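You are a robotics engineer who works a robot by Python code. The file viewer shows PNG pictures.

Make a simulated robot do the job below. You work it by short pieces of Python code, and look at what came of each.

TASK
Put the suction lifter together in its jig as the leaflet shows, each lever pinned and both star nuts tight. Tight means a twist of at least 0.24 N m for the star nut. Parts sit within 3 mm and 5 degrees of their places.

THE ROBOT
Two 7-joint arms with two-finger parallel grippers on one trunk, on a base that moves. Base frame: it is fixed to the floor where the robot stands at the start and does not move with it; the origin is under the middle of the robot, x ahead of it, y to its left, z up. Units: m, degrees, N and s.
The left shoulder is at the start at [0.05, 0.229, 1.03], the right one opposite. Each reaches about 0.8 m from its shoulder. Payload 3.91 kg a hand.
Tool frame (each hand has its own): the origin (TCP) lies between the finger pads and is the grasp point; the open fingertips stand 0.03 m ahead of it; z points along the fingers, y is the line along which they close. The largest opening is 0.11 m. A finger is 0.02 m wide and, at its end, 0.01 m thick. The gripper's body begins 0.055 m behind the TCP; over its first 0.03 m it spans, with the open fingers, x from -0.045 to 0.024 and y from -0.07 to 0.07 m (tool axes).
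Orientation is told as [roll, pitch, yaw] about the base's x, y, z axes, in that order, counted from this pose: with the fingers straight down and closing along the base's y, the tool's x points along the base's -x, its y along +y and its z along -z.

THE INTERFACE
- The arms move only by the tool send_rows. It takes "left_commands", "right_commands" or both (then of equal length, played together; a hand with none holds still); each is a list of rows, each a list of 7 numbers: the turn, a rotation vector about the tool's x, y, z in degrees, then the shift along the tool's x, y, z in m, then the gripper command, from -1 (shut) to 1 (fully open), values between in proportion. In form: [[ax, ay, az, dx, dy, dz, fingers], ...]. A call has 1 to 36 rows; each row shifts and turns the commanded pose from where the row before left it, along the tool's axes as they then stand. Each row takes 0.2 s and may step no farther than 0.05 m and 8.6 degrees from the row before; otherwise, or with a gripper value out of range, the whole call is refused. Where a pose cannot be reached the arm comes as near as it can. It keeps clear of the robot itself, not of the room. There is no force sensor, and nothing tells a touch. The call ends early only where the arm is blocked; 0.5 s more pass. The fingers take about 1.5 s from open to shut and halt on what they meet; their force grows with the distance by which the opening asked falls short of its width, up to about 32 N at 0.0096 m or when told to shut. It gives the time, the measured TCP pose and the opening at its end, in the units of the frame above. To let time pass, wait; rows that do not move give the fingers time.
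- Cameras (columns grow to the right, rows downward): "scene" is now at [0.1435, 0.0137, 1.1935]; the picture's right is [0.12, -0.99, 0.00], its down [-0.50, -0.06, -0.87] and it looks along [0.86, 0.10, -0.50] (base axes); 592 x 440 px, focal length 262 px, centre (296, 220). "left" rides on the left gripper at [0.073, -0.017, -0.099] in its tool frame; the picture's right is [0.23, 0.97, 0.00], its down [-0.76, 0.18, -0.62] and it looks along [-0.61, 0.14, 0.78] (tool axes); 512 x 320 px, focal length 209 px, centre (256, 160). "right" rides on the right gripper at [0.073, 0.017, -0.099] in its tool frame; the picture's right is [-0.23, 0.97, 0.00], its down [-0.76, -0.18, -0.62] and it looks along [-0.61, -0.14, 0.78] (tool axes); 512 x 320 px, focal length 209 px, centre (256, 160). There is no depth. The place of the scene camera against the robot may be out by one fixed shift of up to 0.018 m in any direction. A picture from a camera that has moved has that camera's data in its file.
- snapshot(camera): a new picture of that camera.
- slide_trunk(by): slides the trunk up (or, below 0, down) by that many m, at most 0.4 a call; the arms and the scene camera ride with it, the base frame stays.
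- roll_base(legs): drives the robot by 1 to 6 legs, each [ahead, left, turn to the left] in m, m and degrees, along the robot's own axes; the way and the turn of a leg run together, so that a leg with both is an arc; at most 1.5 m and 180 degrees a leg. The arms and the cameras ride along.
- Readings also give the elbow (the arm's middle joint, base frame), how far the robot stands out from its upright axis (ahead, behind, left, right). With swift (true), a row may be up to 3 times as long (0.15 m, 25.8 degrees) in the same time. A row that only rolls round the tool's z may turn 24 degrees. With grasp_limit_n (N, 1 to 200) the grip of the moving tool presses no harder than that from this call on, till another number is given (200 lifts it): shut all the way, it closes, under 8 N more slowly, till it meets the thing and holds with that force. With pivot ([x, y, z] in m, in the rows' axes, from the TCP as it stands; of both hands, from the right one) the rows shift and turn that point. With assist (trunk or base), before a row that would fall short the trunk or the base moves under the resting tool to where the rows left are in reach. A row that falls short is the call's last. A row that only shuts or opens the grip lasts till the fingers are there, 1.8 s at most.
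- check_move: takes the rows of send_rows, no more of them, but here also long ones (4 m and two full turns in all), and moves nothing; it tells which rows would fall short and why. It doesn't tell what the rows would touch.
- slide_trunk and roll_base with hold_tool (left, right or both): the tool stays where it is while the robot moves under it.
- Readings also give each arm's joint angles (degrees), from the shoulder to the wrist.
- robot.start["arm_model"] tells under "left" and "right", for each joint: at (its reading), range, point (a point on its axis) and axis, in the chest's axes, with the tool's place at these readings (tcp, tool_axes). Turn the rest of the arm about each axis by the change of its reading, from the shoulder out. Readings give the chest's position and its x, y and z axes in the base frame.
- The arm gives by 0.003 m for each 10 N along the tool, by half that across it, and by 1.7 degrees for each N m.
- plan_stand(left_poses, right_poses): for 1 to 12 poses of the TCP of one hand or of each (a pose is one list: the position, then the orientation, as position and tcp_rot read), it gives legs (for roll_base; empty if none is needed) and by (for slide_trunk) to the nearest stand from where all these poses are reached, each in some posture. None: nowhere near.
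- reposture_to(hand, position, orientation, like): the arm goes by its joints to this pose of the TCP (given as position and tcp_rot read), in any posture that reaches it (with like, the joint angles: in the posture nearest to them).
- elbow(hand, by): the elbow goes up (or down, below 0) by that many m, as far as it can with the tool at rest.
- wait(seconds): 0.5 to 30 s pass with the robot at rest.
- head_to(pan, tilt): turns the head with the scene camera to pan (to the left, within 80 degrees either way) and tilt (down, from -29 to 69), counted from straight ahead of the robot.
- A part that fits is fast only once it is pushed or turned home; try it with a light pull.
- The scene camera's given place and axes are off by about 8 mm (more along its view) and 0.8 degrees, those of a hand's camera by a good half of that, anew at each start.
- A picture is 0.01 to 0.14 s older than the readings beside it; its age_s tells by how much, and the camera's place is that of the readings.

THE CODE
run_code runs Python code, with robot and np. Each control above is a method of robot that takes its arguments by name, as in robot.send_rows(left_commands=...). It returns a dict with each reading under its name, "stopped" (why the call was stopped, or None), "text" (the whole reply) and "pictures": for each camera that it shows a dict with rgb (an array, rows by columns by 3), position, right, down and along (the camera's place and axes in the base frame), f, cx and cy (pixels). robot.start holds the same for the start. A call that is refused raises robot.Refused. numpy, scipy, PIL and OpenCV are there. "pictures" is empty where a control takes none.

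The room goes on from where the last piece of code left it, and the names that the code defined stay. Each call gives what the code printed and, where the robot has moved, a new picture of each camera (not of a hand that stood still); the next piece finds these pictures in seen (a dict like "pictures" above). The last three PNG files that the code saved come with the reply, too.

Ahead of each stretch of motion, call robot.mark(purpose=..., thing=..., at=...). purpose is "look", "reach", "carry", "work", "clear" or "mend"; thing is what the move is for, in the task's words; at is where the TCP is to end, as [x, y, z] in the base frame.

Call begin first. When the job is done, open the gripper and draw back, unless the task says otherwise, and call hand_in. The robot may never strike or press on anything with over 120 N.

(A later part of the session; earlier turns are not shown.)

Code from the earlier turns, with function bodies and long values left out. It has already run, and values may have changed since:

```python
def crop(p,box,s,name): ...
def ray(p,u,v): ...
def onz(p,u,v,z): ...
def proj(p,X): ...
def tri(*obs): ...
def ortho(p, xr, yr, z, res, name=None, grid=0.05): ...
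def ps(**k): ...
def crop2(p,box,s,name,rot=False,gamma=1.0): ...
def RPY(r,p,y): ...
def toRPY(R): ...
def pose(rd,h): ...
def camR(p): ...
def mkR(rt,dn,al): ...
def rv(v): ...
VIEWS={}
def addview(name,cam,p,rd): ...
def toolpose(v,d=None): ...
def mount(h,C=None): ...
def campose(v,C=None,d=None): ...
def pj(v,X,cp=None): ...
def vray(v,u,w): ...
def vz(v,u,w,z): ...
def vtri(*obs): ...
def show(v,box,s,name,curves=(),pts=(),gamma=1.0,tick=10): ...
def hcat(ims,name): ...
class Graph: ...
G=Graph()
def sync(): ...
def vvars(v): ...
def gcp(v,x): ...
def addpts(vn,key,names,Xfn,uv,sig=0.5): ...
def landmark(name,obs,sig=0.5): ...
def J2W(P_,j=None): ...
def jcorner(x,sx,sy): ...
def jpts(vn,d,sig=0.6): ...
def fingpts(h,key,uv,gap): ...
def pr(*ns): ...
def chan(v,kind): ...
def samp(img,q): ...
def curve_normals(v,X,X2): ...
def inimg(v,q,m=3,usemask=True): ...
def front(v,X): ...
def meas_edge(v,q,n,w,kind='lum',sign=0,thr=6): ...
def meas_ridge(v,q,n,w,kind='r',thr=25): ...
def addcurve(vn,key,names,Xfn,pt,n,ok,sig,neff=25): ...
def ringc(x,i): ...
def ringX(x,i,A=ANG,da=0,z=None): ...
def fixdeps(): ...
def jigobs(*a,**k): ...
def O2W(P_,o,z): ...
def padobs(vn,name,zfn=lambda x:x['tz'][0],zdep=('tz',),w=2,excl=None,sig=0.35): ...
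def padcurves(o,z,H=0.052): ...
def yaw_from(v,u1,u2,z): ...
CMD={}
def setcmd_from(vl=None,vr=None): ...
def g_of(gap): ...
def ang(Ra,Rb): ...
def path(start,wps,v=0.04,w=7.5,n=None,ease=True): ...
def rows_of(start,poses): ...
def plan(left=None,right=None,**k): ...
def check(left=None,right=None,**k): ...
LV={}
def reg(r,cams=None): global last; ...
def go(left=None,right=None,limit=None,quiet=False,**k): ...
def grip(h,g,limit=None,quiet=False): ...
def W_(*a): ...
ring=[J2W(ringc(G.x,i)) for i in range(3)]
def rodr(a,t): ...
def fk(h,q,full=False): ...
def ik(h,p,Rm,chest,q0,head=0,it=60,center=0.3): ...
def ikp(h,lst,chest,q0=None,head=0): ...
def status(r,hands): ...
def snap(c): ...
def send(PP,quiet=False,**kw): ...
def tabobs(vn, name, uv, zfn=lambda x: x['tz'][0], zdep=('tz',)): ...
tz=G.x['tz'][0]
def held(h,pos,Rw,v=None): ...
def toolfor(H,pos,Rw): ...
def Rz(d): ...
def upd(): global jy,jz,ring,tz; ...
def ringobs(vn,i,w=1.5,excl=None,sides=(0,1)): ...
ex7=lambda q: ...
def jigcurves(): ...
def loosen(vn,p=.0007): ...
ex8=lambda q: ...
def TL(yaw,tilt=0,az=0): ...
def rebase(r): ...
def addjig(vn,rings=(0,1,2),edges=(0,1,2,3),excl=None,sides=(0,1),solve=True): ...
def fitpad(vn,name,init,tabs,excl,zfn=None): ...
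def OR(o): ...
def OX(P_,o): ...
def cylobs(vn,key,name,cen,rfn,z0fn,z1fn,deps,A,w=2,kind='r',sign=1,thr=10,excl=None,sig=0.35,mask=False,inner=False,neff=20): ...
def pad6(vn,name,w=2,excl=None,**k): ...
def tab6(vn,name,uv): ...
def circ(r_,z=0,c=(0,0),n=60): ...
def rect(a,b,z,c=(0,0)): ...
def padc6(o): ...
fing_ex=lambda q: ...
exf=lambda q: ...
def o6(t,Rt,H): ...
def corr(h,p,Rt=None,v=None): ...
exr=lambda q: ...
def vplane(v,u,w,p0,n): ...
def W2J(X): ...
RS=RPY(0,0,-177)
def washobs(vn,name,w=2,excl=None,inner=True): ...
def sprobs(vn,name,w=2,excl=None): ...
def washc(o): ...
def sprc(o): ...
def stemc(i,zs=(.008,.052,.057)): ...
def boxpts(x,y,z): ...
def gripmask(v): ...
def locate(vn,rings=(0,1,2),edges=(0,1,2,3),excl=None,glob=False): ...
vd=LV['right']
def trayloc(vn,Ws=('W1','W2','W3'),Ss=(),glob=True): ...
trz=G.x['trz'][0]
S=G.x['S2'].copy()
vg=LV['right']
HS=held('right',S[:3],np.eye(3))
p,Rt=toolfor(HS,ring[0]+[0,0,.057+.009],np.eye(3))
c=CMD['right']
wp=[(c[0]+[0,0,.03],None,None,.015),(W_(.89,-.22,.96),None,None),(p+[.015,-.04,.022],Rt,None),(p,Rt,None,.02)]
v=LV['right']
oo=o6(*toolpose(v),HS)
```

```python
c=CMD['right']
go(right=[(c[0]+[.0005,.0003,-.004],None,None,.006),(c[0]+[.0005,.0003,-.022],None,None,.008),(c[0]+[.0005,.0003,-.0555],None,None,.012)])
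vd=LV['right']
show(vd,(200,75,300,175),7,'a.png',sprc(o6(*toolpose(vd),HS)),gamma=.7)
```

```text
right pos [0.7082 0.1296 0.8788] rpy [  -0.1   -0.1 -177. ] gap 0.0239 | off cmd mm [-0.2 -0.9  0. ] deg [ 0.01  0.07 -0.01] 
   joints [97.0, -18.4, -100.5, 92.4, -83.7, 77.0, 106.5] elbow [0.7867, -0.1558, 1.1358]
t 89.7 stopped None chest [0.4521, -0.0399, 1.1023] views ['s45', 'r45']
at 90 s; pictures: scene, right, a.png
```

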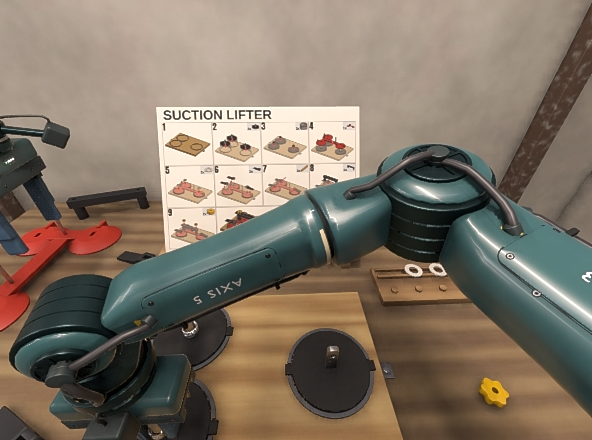

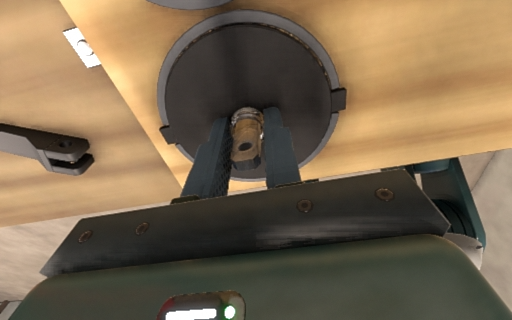

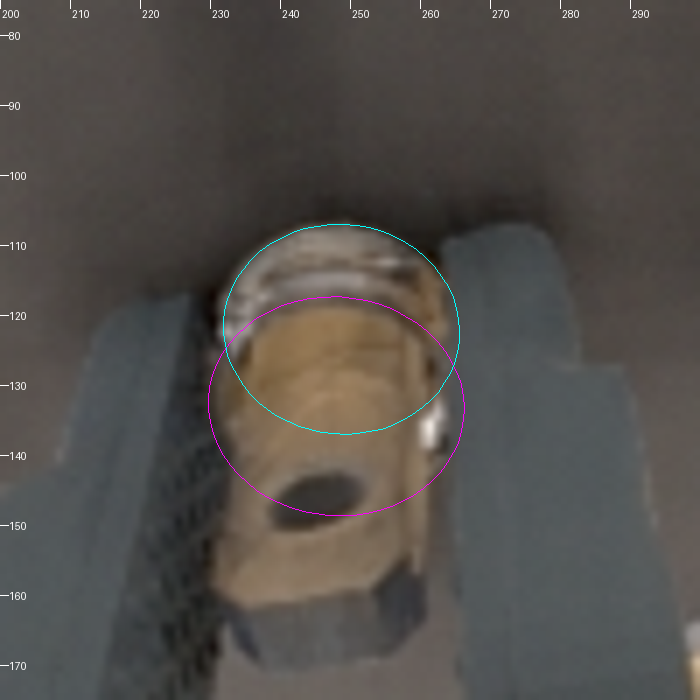

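```python
robot.mark(purpose='clear',thing='second spring',at=list(ring[0]+[0,0,.11]))
grip('right',g_of(.036),quiet=True)
S=G.x['S3'].copy();c=CMD['right']
robot.mark(purpose='reach',thing='third spring',at=[S[0],S[1],trz+.033])
wp=[(c[0]+[0,0,.06],None,None,.03),(c[0]+[.025,-.05,.08],None,None),(W_(.965,-.43,.945),RS,None),(W_(S[0],S[1],.90),RS,None,.025)]
r=go(right=wp,v=.045)
v=LV['right'];trayloc(v['name'],Ss=('S3',));pr('S3')
show(v,(120,60,340,200),7,'a.png',sprc(G.x['S3']),gamma=.7)
```

```text
right pos [ 0.9885 -0.4861  0.899 ] rpy [  -0.1   -0.2 -177. ] gap 0.0358 | off cmd mm [-1.6 -2.  -1. ] deg [0.12 0.19 0.  ] 
   joints [94.9, 55.8, -102.7, 65.7, -83.8, 83.4, 6.2] elbow [0.6921, -0.5126, 1.1212]
t 95.0 stopped None chest [0.4499, -0.0408, 1.1118] views ['s47', 'r47']
r47 [ 0.9891 -0.4859  0.8989] off cmd [-1.1 -1.8 -1.1]
S3 [ 0.9901 -0.4842  0.8345  0.0008  0.0005 -0.    ] +- [0.0003 0.0003 0.0004 0.0049 0.0049 0.0001]
at 95 s; pictures: scene, right, a.png
```

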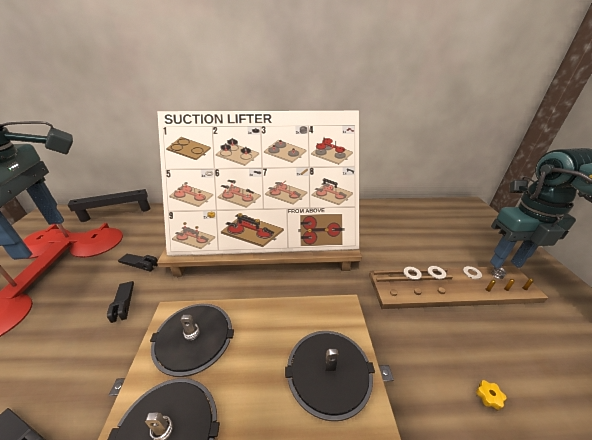

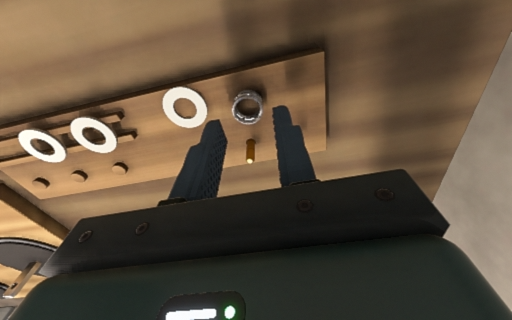

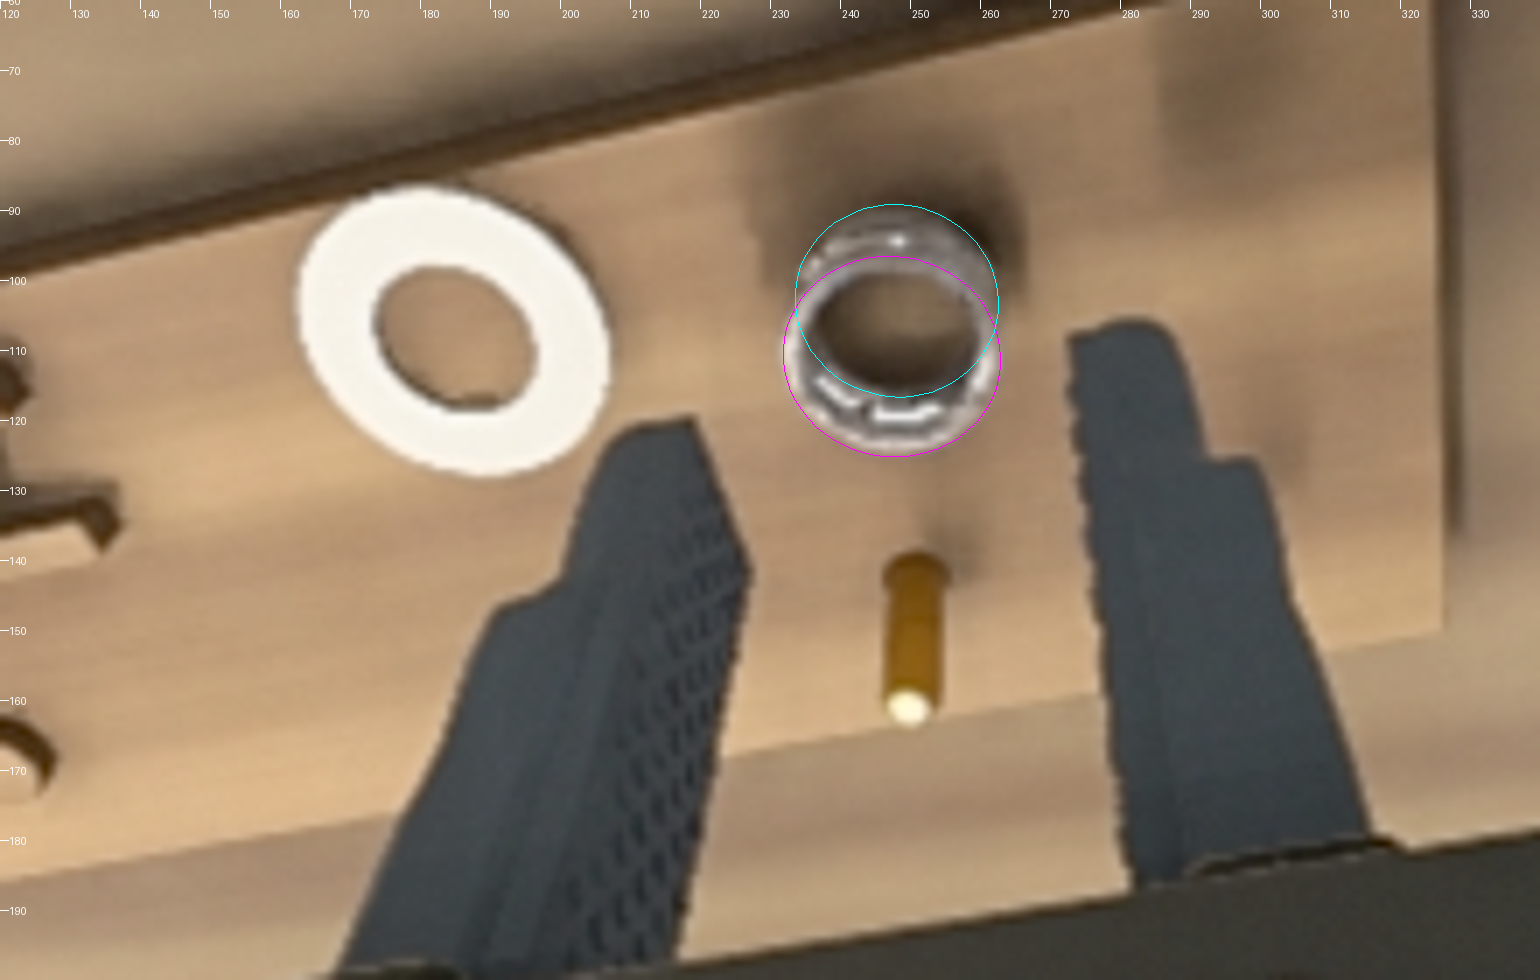

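```python
S=G.x['S3'].copy()
p,Rt=corr('right',[S[0],S[1],trz+.0328],RS)
go(right=[(p,Rt,g_of(.036))],v=0.02,quiet=True)
r=grip('right',-1,limit=25);vg=LV['right'];trayloc(vg['name'],glob=False)
HS=held('right',S[:3],np.eye(3));print(HS[0]);HS[0][1]=0
p,Rt=toolfor(HS,ring[2]+[0,0,.057+.009],np.eye(3));print(p)
c=CMD['right']
wp=[(c[0]+[0,0,.04],None,None,.02),(W_(.95,-.41,.95),None,None),(p+[.02,-.04,.022],Rt,None),(p,Rt,None,.02)]
robot.mark(purpose='carry',thing='third spring',at=list(ring[2]+[0,0,.042]))
r=go(right=wp);v=LV['right'];locate(v['name'],glob=True)
oo=o6(*toolpose(v),HS);print((oo[:3]-ring[2])*1000)
hcat([show(vg,(210,75,290,155),9,None,sprc(o6(*toolpose(vg),HS)),gamma=.7),show(v,(210,75,290,155),9,None,sprc(oo)+stemc(2),gamma=.7)],'a.png')
```

```text
right pos [ 0.99   -0.4834  0.867 ] rpy [  -0.1   -0.2 -177. ] gap 0.0227 | off cmd mm [-1.2 -1.  -1.4] deg [ 0.2   0.4  -0.02] 
   joints [91.2, 55.0, -102.9, 64.9, -84.2, 79.7, 6.3] elbow [0.6957, -0.5099, 1.1078]
t 97.2 stopped None chest [0.45, -0.0408, 1.1118] views ['s49', 'r49']
r49 [ 0.9902 -0.4837  0.867 ] off cmd [-1.  -1.3 -1.5]
[-0.      0.0005  0.0325]
[ 0.7869 -0.0917  0.9344]
right pos [ 0.7859 -0.0923  0.9345] rpy [  -0.3   -0.5 -177. ] gap 0.0227 | off cmd mm [-1.  -0.6  0.1] deg [ 0.18  0.33 -0.02] 
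   joints [99.8, 27.2, -96.6, 120.7, -83.0, 83.5, 89.7] elbow [0.7838, -0.3952, 1.1558]
t 101.1 stopped None chest [0.4511, -0.0396, 1.1095] views ['s50', 'r50']
r50 n 153 mad 0.45 d [ 1.1 -1.2 -0.2] sd [0.2 0.2 0.2] pose [ 0.787  -0.0935  0.9343] ('off cmd', array([ 0.1, -1.8, -0.1]))
[-0.0791 -1.7054 65.7736]
at 101 s; pictures: scene, right, a.png
```

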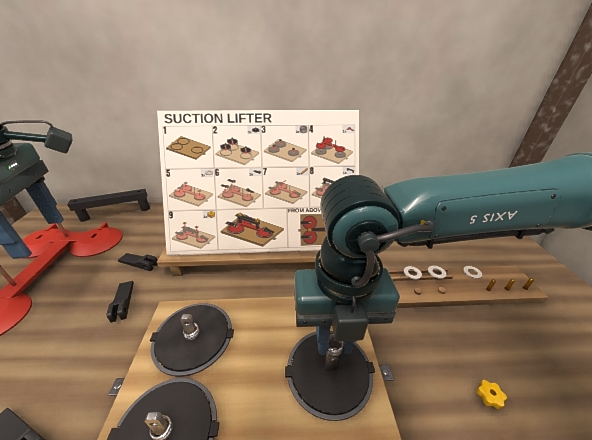

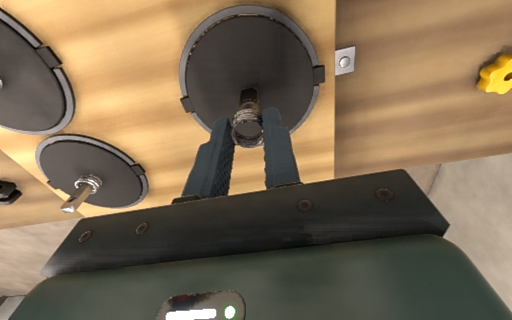

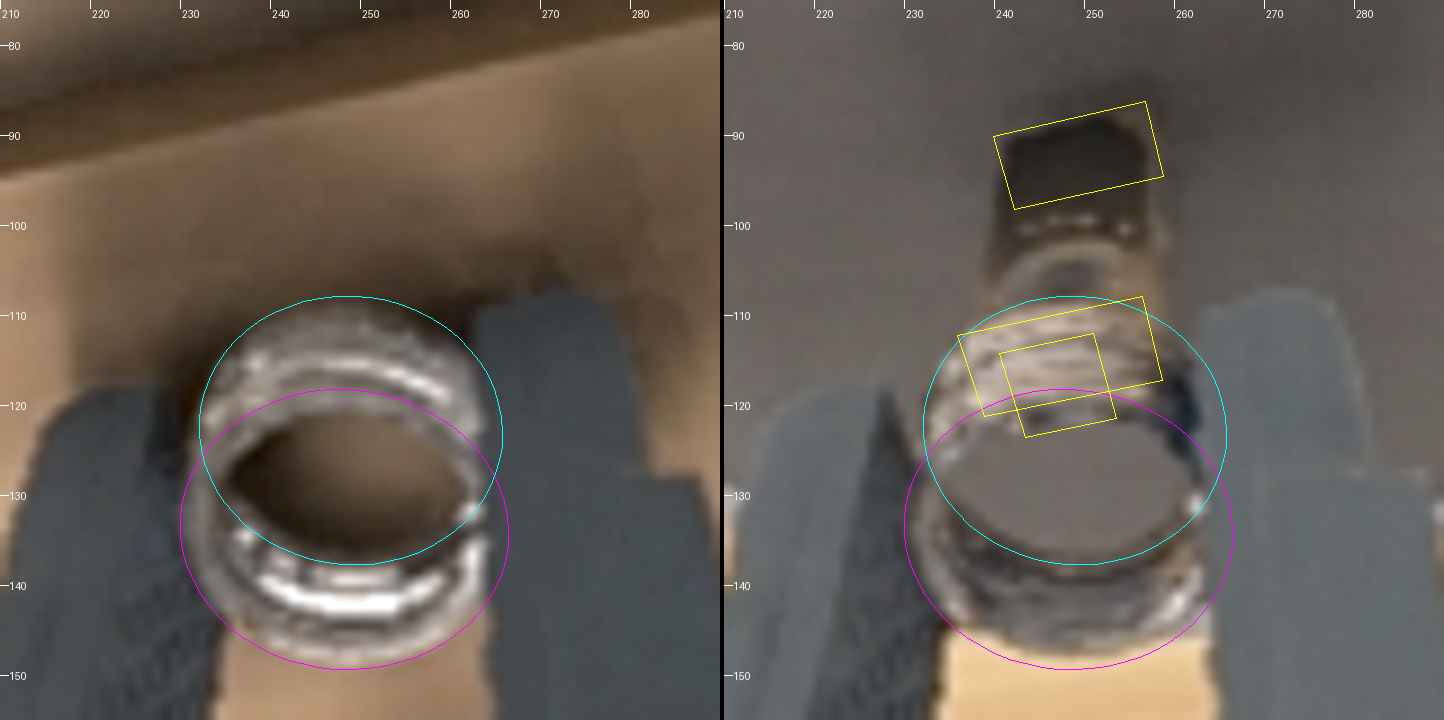

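```python
c=CMD['right'];d=np.array([0,.0008,0])
go(right=[(c[0]+d+[0,0,-.004],None,None,.006),(c[0]+d+[0,0,-.022],None,None,.008),(c[0]+d+[0,0,-.0555],None,None,.012)])
vd=LV['right']
show(vd,(200,75,300,175),7,'a.png',sprc(o6(*toolpose(vd),HS)),gamma=.7)
G.report('r50')
show('r50',(0,0,400,230),4,'b.png',jigcurves(),gamma=.7)
```

```text
right pos [ 0.786  -0.091   0.8788] rpy [  -0.3   -0.6 -177. ] gap 0.0227 | off cmd mm [-0.9 -0.1 -0.1] deg [0.17 0.39 0.01] 
   joints [94.4, 25.9, -102.8, 120.2, -91.5, 78.3, 91.0] elbow [0.7876, -0.3879, 1.1294]
t 103.0 stopped None chest [0.4497, -0.0402, 1.1127] views ['s51', 'r51']
('r50', 'sil01') 45 rms 0.67 med 0.55
('r50', 'sil11') 24 rms 0.49 med 0.29
('r50', 'sil21') 55 rms 0.56 med -0.01
('r50', 'edge1') 18 rms 0.55 med -0.48
('r50', 'edge3') 11 rms 0.50 med -0.18
at 103 s; pictures: scene, right, a.png, b.png
```

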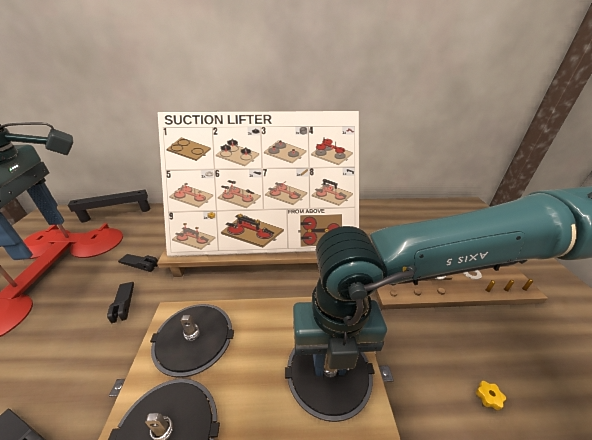

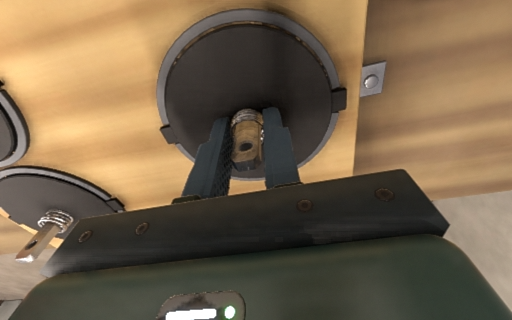

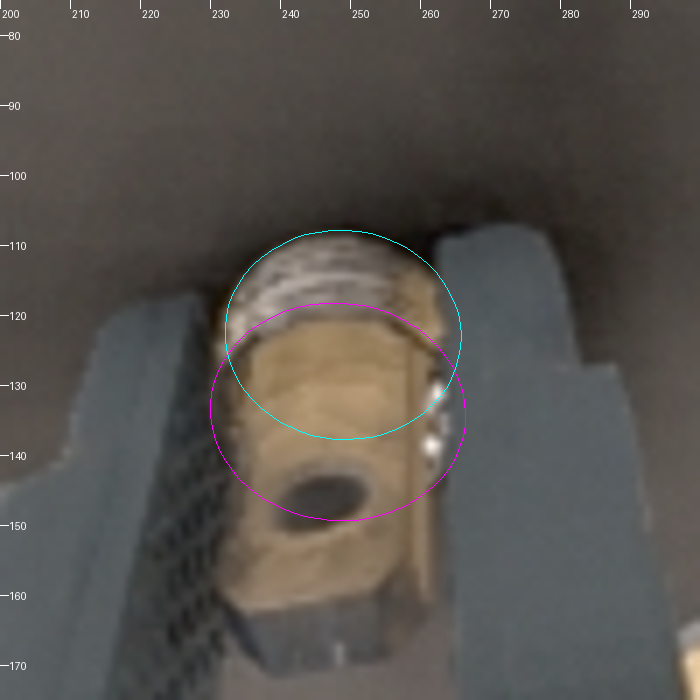

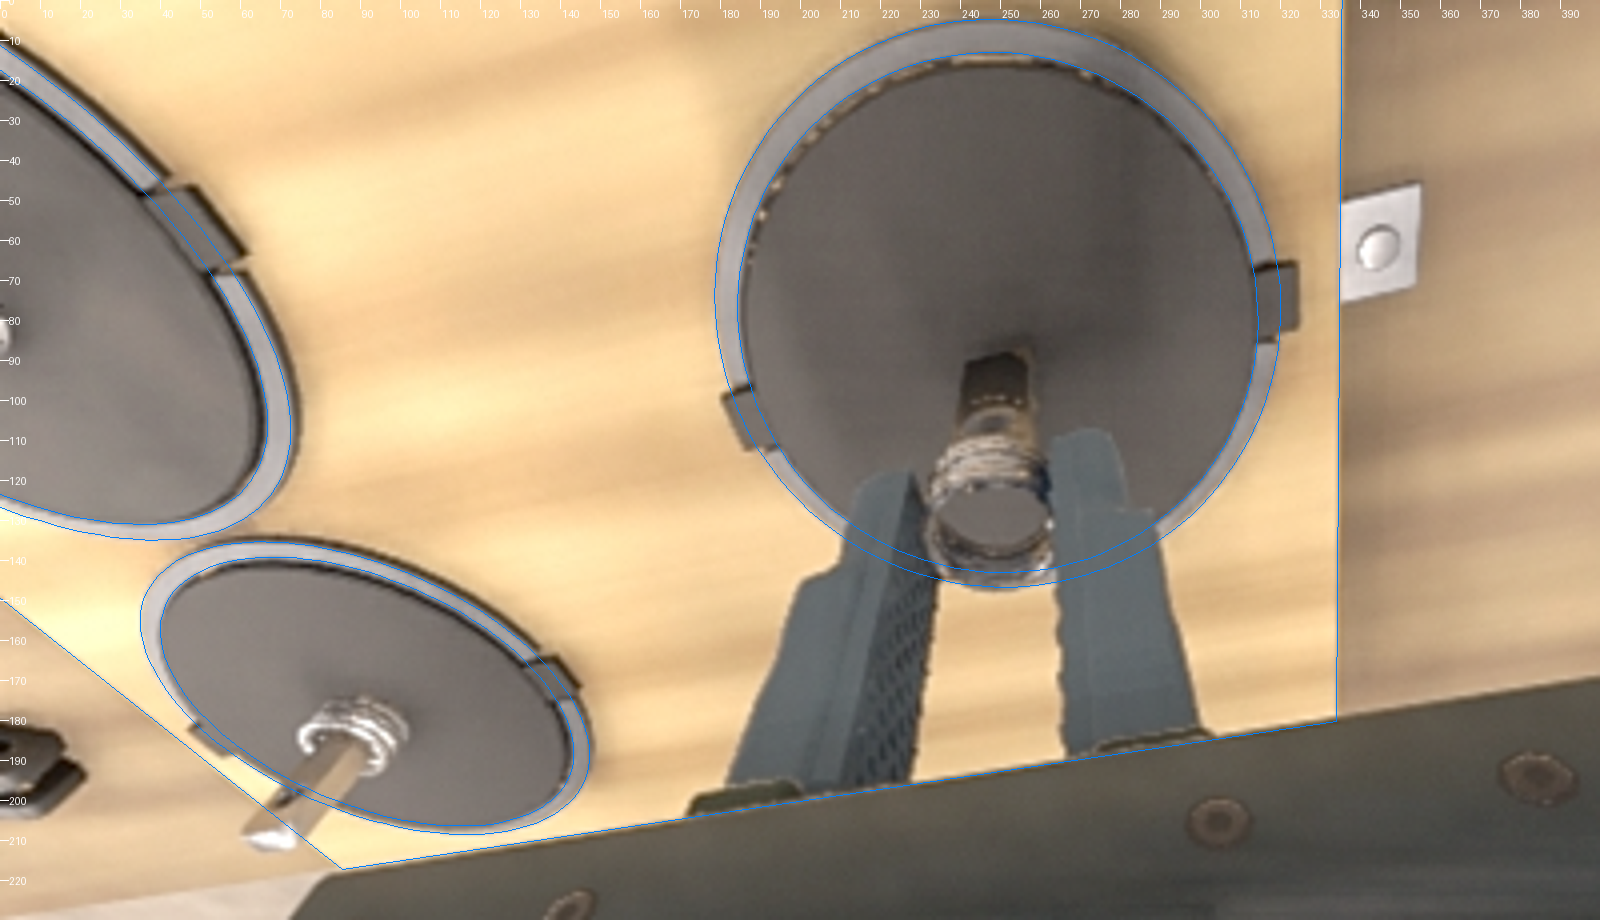

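```python
show('l13',(25,25,275,200),6.4,'a.png',gamma=.9)
show('l12',(0,0,250,175),6.4,'b.png',gamma=.9)
show('s2',(0,170,190,320),8,'c.png',gamma=.9)
```

```text
at 103 s; pictures: a.png, b.png, c.png
```

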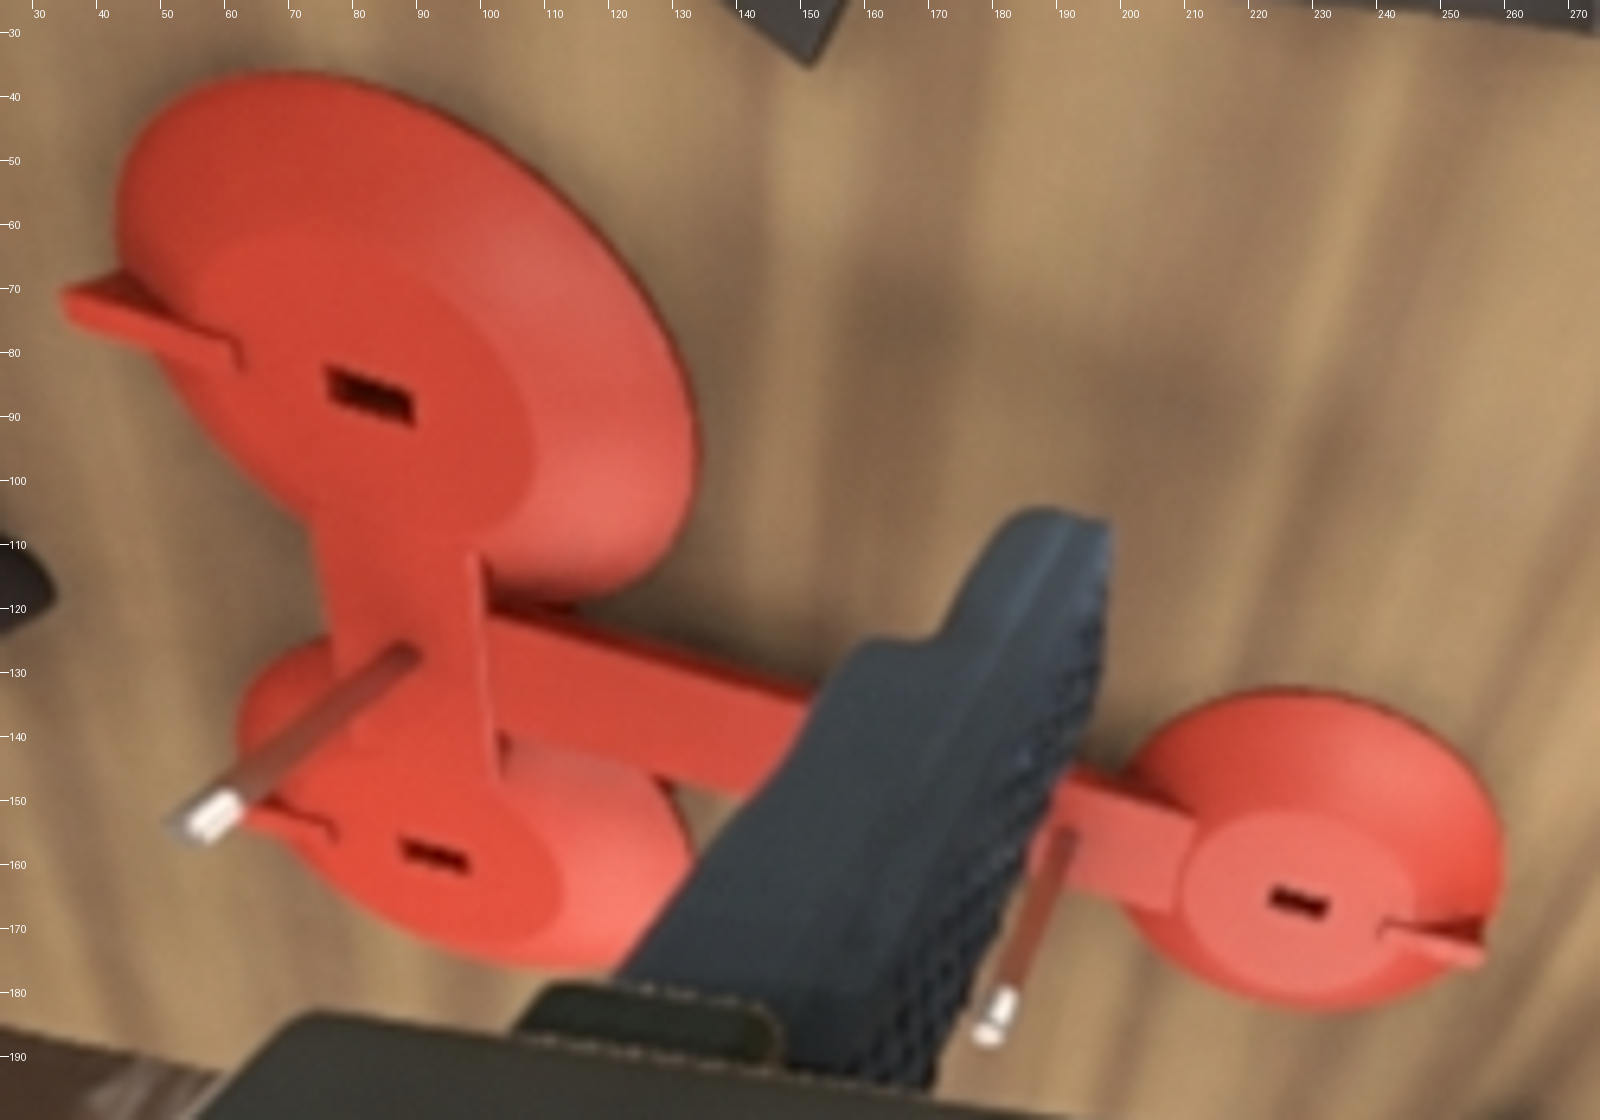

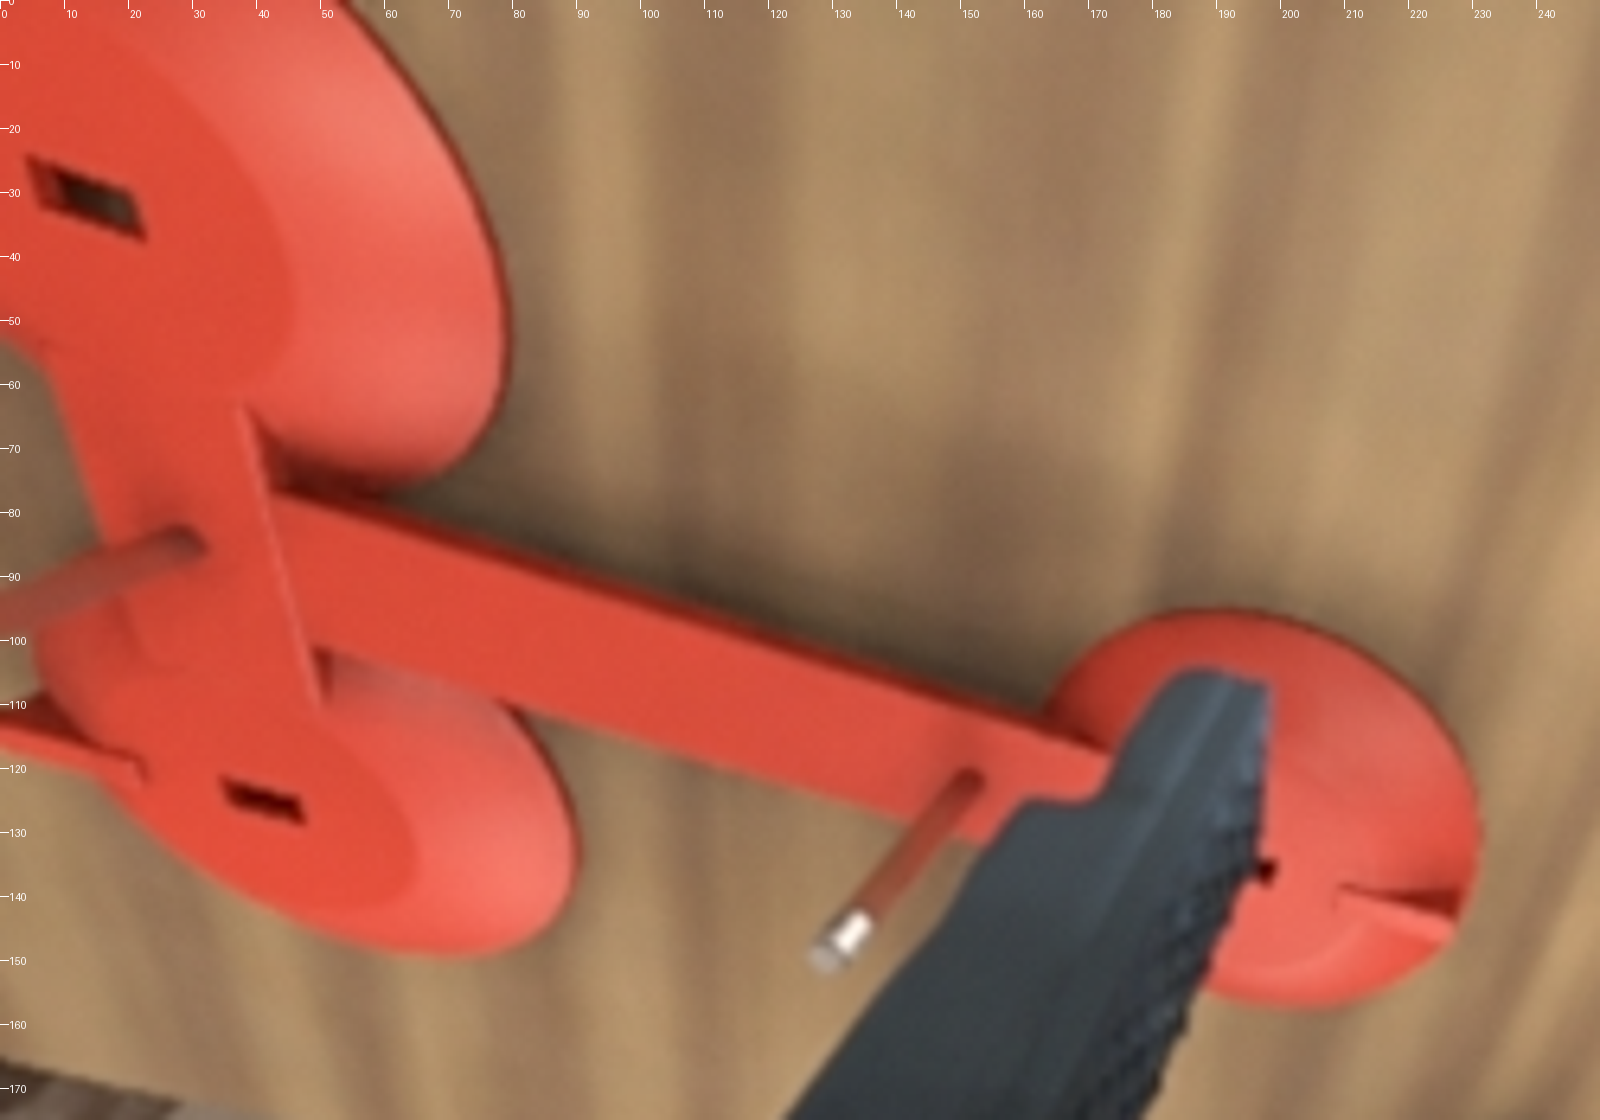

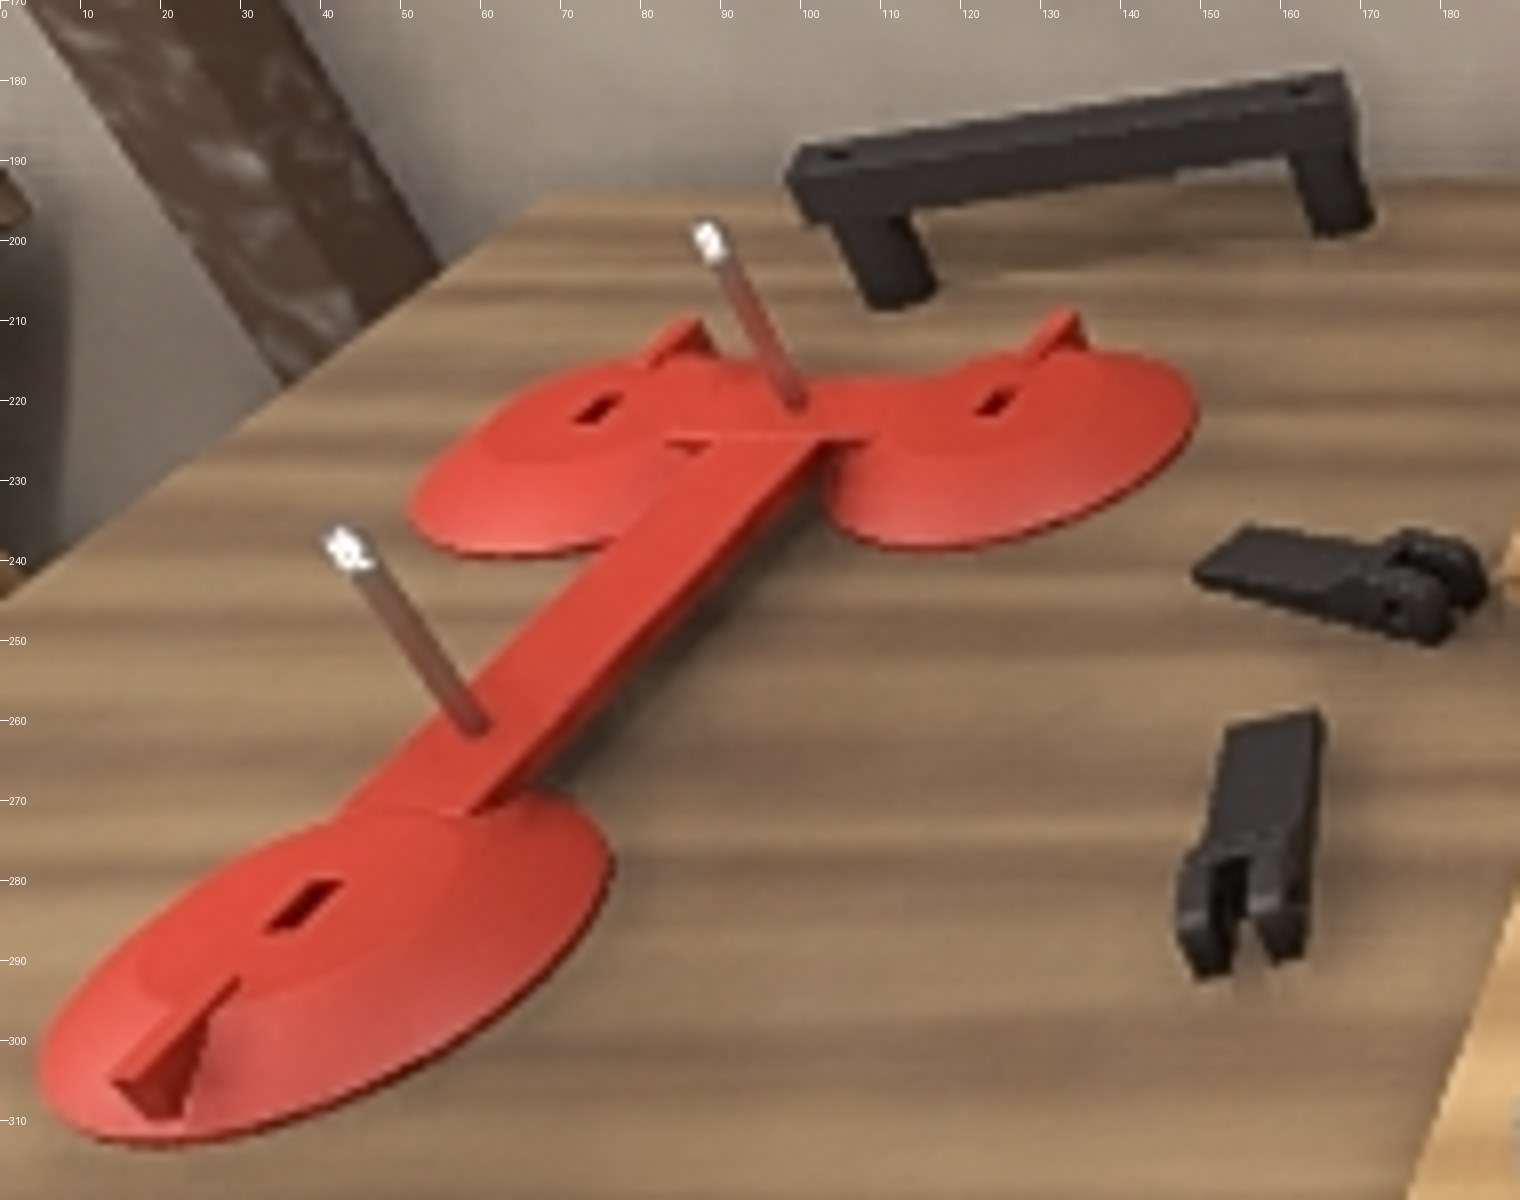

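```python
G.var('bodyd',[.0671,.2252,.058,.021,.035,.0045,.009,.165,.085,.015,.020],[.002,.002,.005,.005,.005,.002,.002,.02,.02,.004,.005])
# a, L, rim r, top z, top r, slot hx, slot hy, stud distance, stud top z, beam half width, beam top z
G.var('B0',[1.111,.54,tz,0,0,np.radians(-88)],[.02,.02,.002,.003,.003,.2])
G.add('B0z',['B0','tz'],lambda x:np.array([(x['B0'][2]-x['tz'][0])/.0002]))
def cupc(x,i): d=x['bodyd'];return np.array([[-d[0],0,0],[d[0],0,0],[0,-d[1],0]][i])
def bpt(x,k):
    d=x['bodyd']
    if k[0]=='slot': return cupc(x,k[1])+[0,0,d[3]]
    if k[0]=='sc': return cupc(x,k[1])+[k[2]*d[5],k[3]*d[6],d[3]]
    if k[0]=='studb': return np.array([0,-d[7]*k[1],d[3] if k[1]==0 else d[10]])
    if k[0]=='studt': return np.array([0,-d[7]*k[1],d[8]])
def bodypts(vn,name,dct,sig=0.5,key='p'):
    ks=list(dct);addpts(vn,name+key,[name,'bodyd'],lambda x:OX([bpt(x,k) for k in ks],x[name]),[dct[k] for k in ks],sig)
bodypts('l13','B0',{('slot',1):(82.8,86.8),('slot',0):(92.8,158.6),('slot',2):(228,165.8),('studb',0):(88,127.8),('studt',0):(54,154),('studb',1):(191.7,155.8),('studt',1):(179.3,186.2)})
bodypts('l12','B0',{('slot',1):(13.6,30.8),('slot',0):(41.2,125),('studb',0):(28.6,84.6),('studb',1):(151.4,122),('studt',1):(128.6,149.4)})
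bodypts('s2','B0',{('slot',1):(124.6,220.2),('slot',0):(74.6,221),('slot',2):(37.8,283.4),('studb',0):(99.6,220.2),('studt',0):(88,198.5),('studb',1):(59.6,260.7),('studt',1):(42,237)},0.6)
for n in('l12','l13'): loosen(n,.0007)
G.solve(free=['B0','bodyd'],it=10)
def rimobs(vn,name,cups=(0,1,2),w=2,excl=None,maxang=100):
    v=VIEWS[vn];t,_=campose(v);o=G.x[name];tl=OR(o).T@(t-o[:3])
    for i in cups:
        dv=tl-cupc(G.x,i);a0=np.arctan2(dv[1],dv[0]);A=a0+np.radians(np.arange(-maxang,maxang+1,4.))
        P_=cupc(G.x,i)+G.x['bodyd'][2]*np.stack([np.cos(A),np.sin(A),A*0],1)
        # leave out what the beams and fins hide
        Q=P_+(tl-P_)*((.02-P_[:,2])/(tl[2]-P_[:,2]))[:,None]
        hid=lambda Z:((abs(Z[:,0])<.02)&(Z[:,1]<.02)&(Z[:,1]>-.2))|((abs(Z[:,1])<.02)&(abs(Z[:,0])<.05))
        A=A[~hid(Q)&~hid(P_)]
        cylobs(vn,name+'rim%d'%i,name,lambda x,i=i:cupc(x,i),lambda x:x['bodyd'][2],lambda x:0,lambda x:.002,['bodyd'],A,w,'rg',-1,10,excl,0.3,mask=True,neff=15)
for it in range(3):
    for vn in('l12','l13','s2','s1','l1','s13'): rimobs(vn,'B0',w=4 if it==0 else 1.5,maxang=85)
    G.solve(free=['B0','bodyd'] if it==0 else None)
upd();pr('B0','bodyd','left');G.report('B0')
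def bodyc(o):
    d=G.x['bodyd'];C=[]
    for i in range(3):
        c=cupc(G.x,i)[:2];C+=[(OX(circ(d[2],0,c),o),0),(OX(circ(d[4],d[3],c),o),0),(OX(rect(d[5],d[6],d[3],c),o),2)]
    for k in(0,1): C.append((OX([bpt(G.x,('studb',k)),bpt(G.x,('studt',k))],o),2))
    for s_ in(1,-1): C.append((OX([[s_*d[9],-.018,d[10]],[s_*d[9],-.19,d[10]]],o),4))
    return C
show('l13','25 25 275 200'.split() and (25,25,275,200),6.4,'a.png',bodyc(G.x['B0']),gamma=.9)
show('s2',(0,170,190,320),8,'c.png',bodyc(G.x['B0']),gamma=.9)
```

```text
B0 [ 1.113   0.5445  0.8195 -0.002   0.0002 -1.5273] +- [0.0004 0.0005 0.0004 0.0015 0.0012 0.0011]
bodyd [0.0672 0.2256 0.0578 0.0189 0.035  0.0045 0.009  0.1598 0.0902 0.015  0.0185] +- [0.0001 0.0003 0.0001 0.0004 0.005  0.002  0.002  0.0004 0.0005 0.004  0.0008]
left [-0.0004  0.0018  0.004  -0.0002 -0.0015  0.0002] +- [0.0002 0.0002 0.0004 0.0009 0.0007 0.0006]
B0z 1 rms 0.51 med 0.51
('l13', 'B0p') 14 rms 0.91 med 0.26
('l12', 'B0p') 10 rms 0.65 med 0.25
('s2', 'B0p') 14 rms 0.53 med 0.01
('l12', 'B0rim0') 18 rms 0.44 med 0.05
('l12', 'B0rim1') 26 rms 0.46 med -0.16
('l12', 'B0rim2') 40 rms 0.22 med -0.01
('l13', 'B0rim0') 4 rms 0.37 med 0.29
('l13', 'B0rim1') 43 rms 0.23 med -0.00
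('l13', 'B0rim2') 37 rms 0.26 med -0.02
('s2', 'B0rim0') 16 rms 0.44 med -0.01
('s2', 'B0rim1') 43 rms 0.43 med 0.01
('s2', 'B0rim2') 43 rms 0.28 med 0.01
('s1', 'B0rim0') 15 rms 1.04 med -0.44
('s1', 'B0rim1') 43 rms 0.25 med 0.24
('s1', 'B0rim2') 31 rms 0.36 med 0.03
('l1', 'B0rim0') 15 rms 0.54 med 0.33
('l1', 'B0rim1') 11 rms 0.33 med -0.06
('l1', 'B0rim2') 42 rms 0.30 med -0.17
('s13', 'B0rim1') 43 rms 0.30 med 0.25
('s13', 'B0rim2') 22 rms 0.30 med -0.01
at 103 s; pictures: a.png, c.png
```

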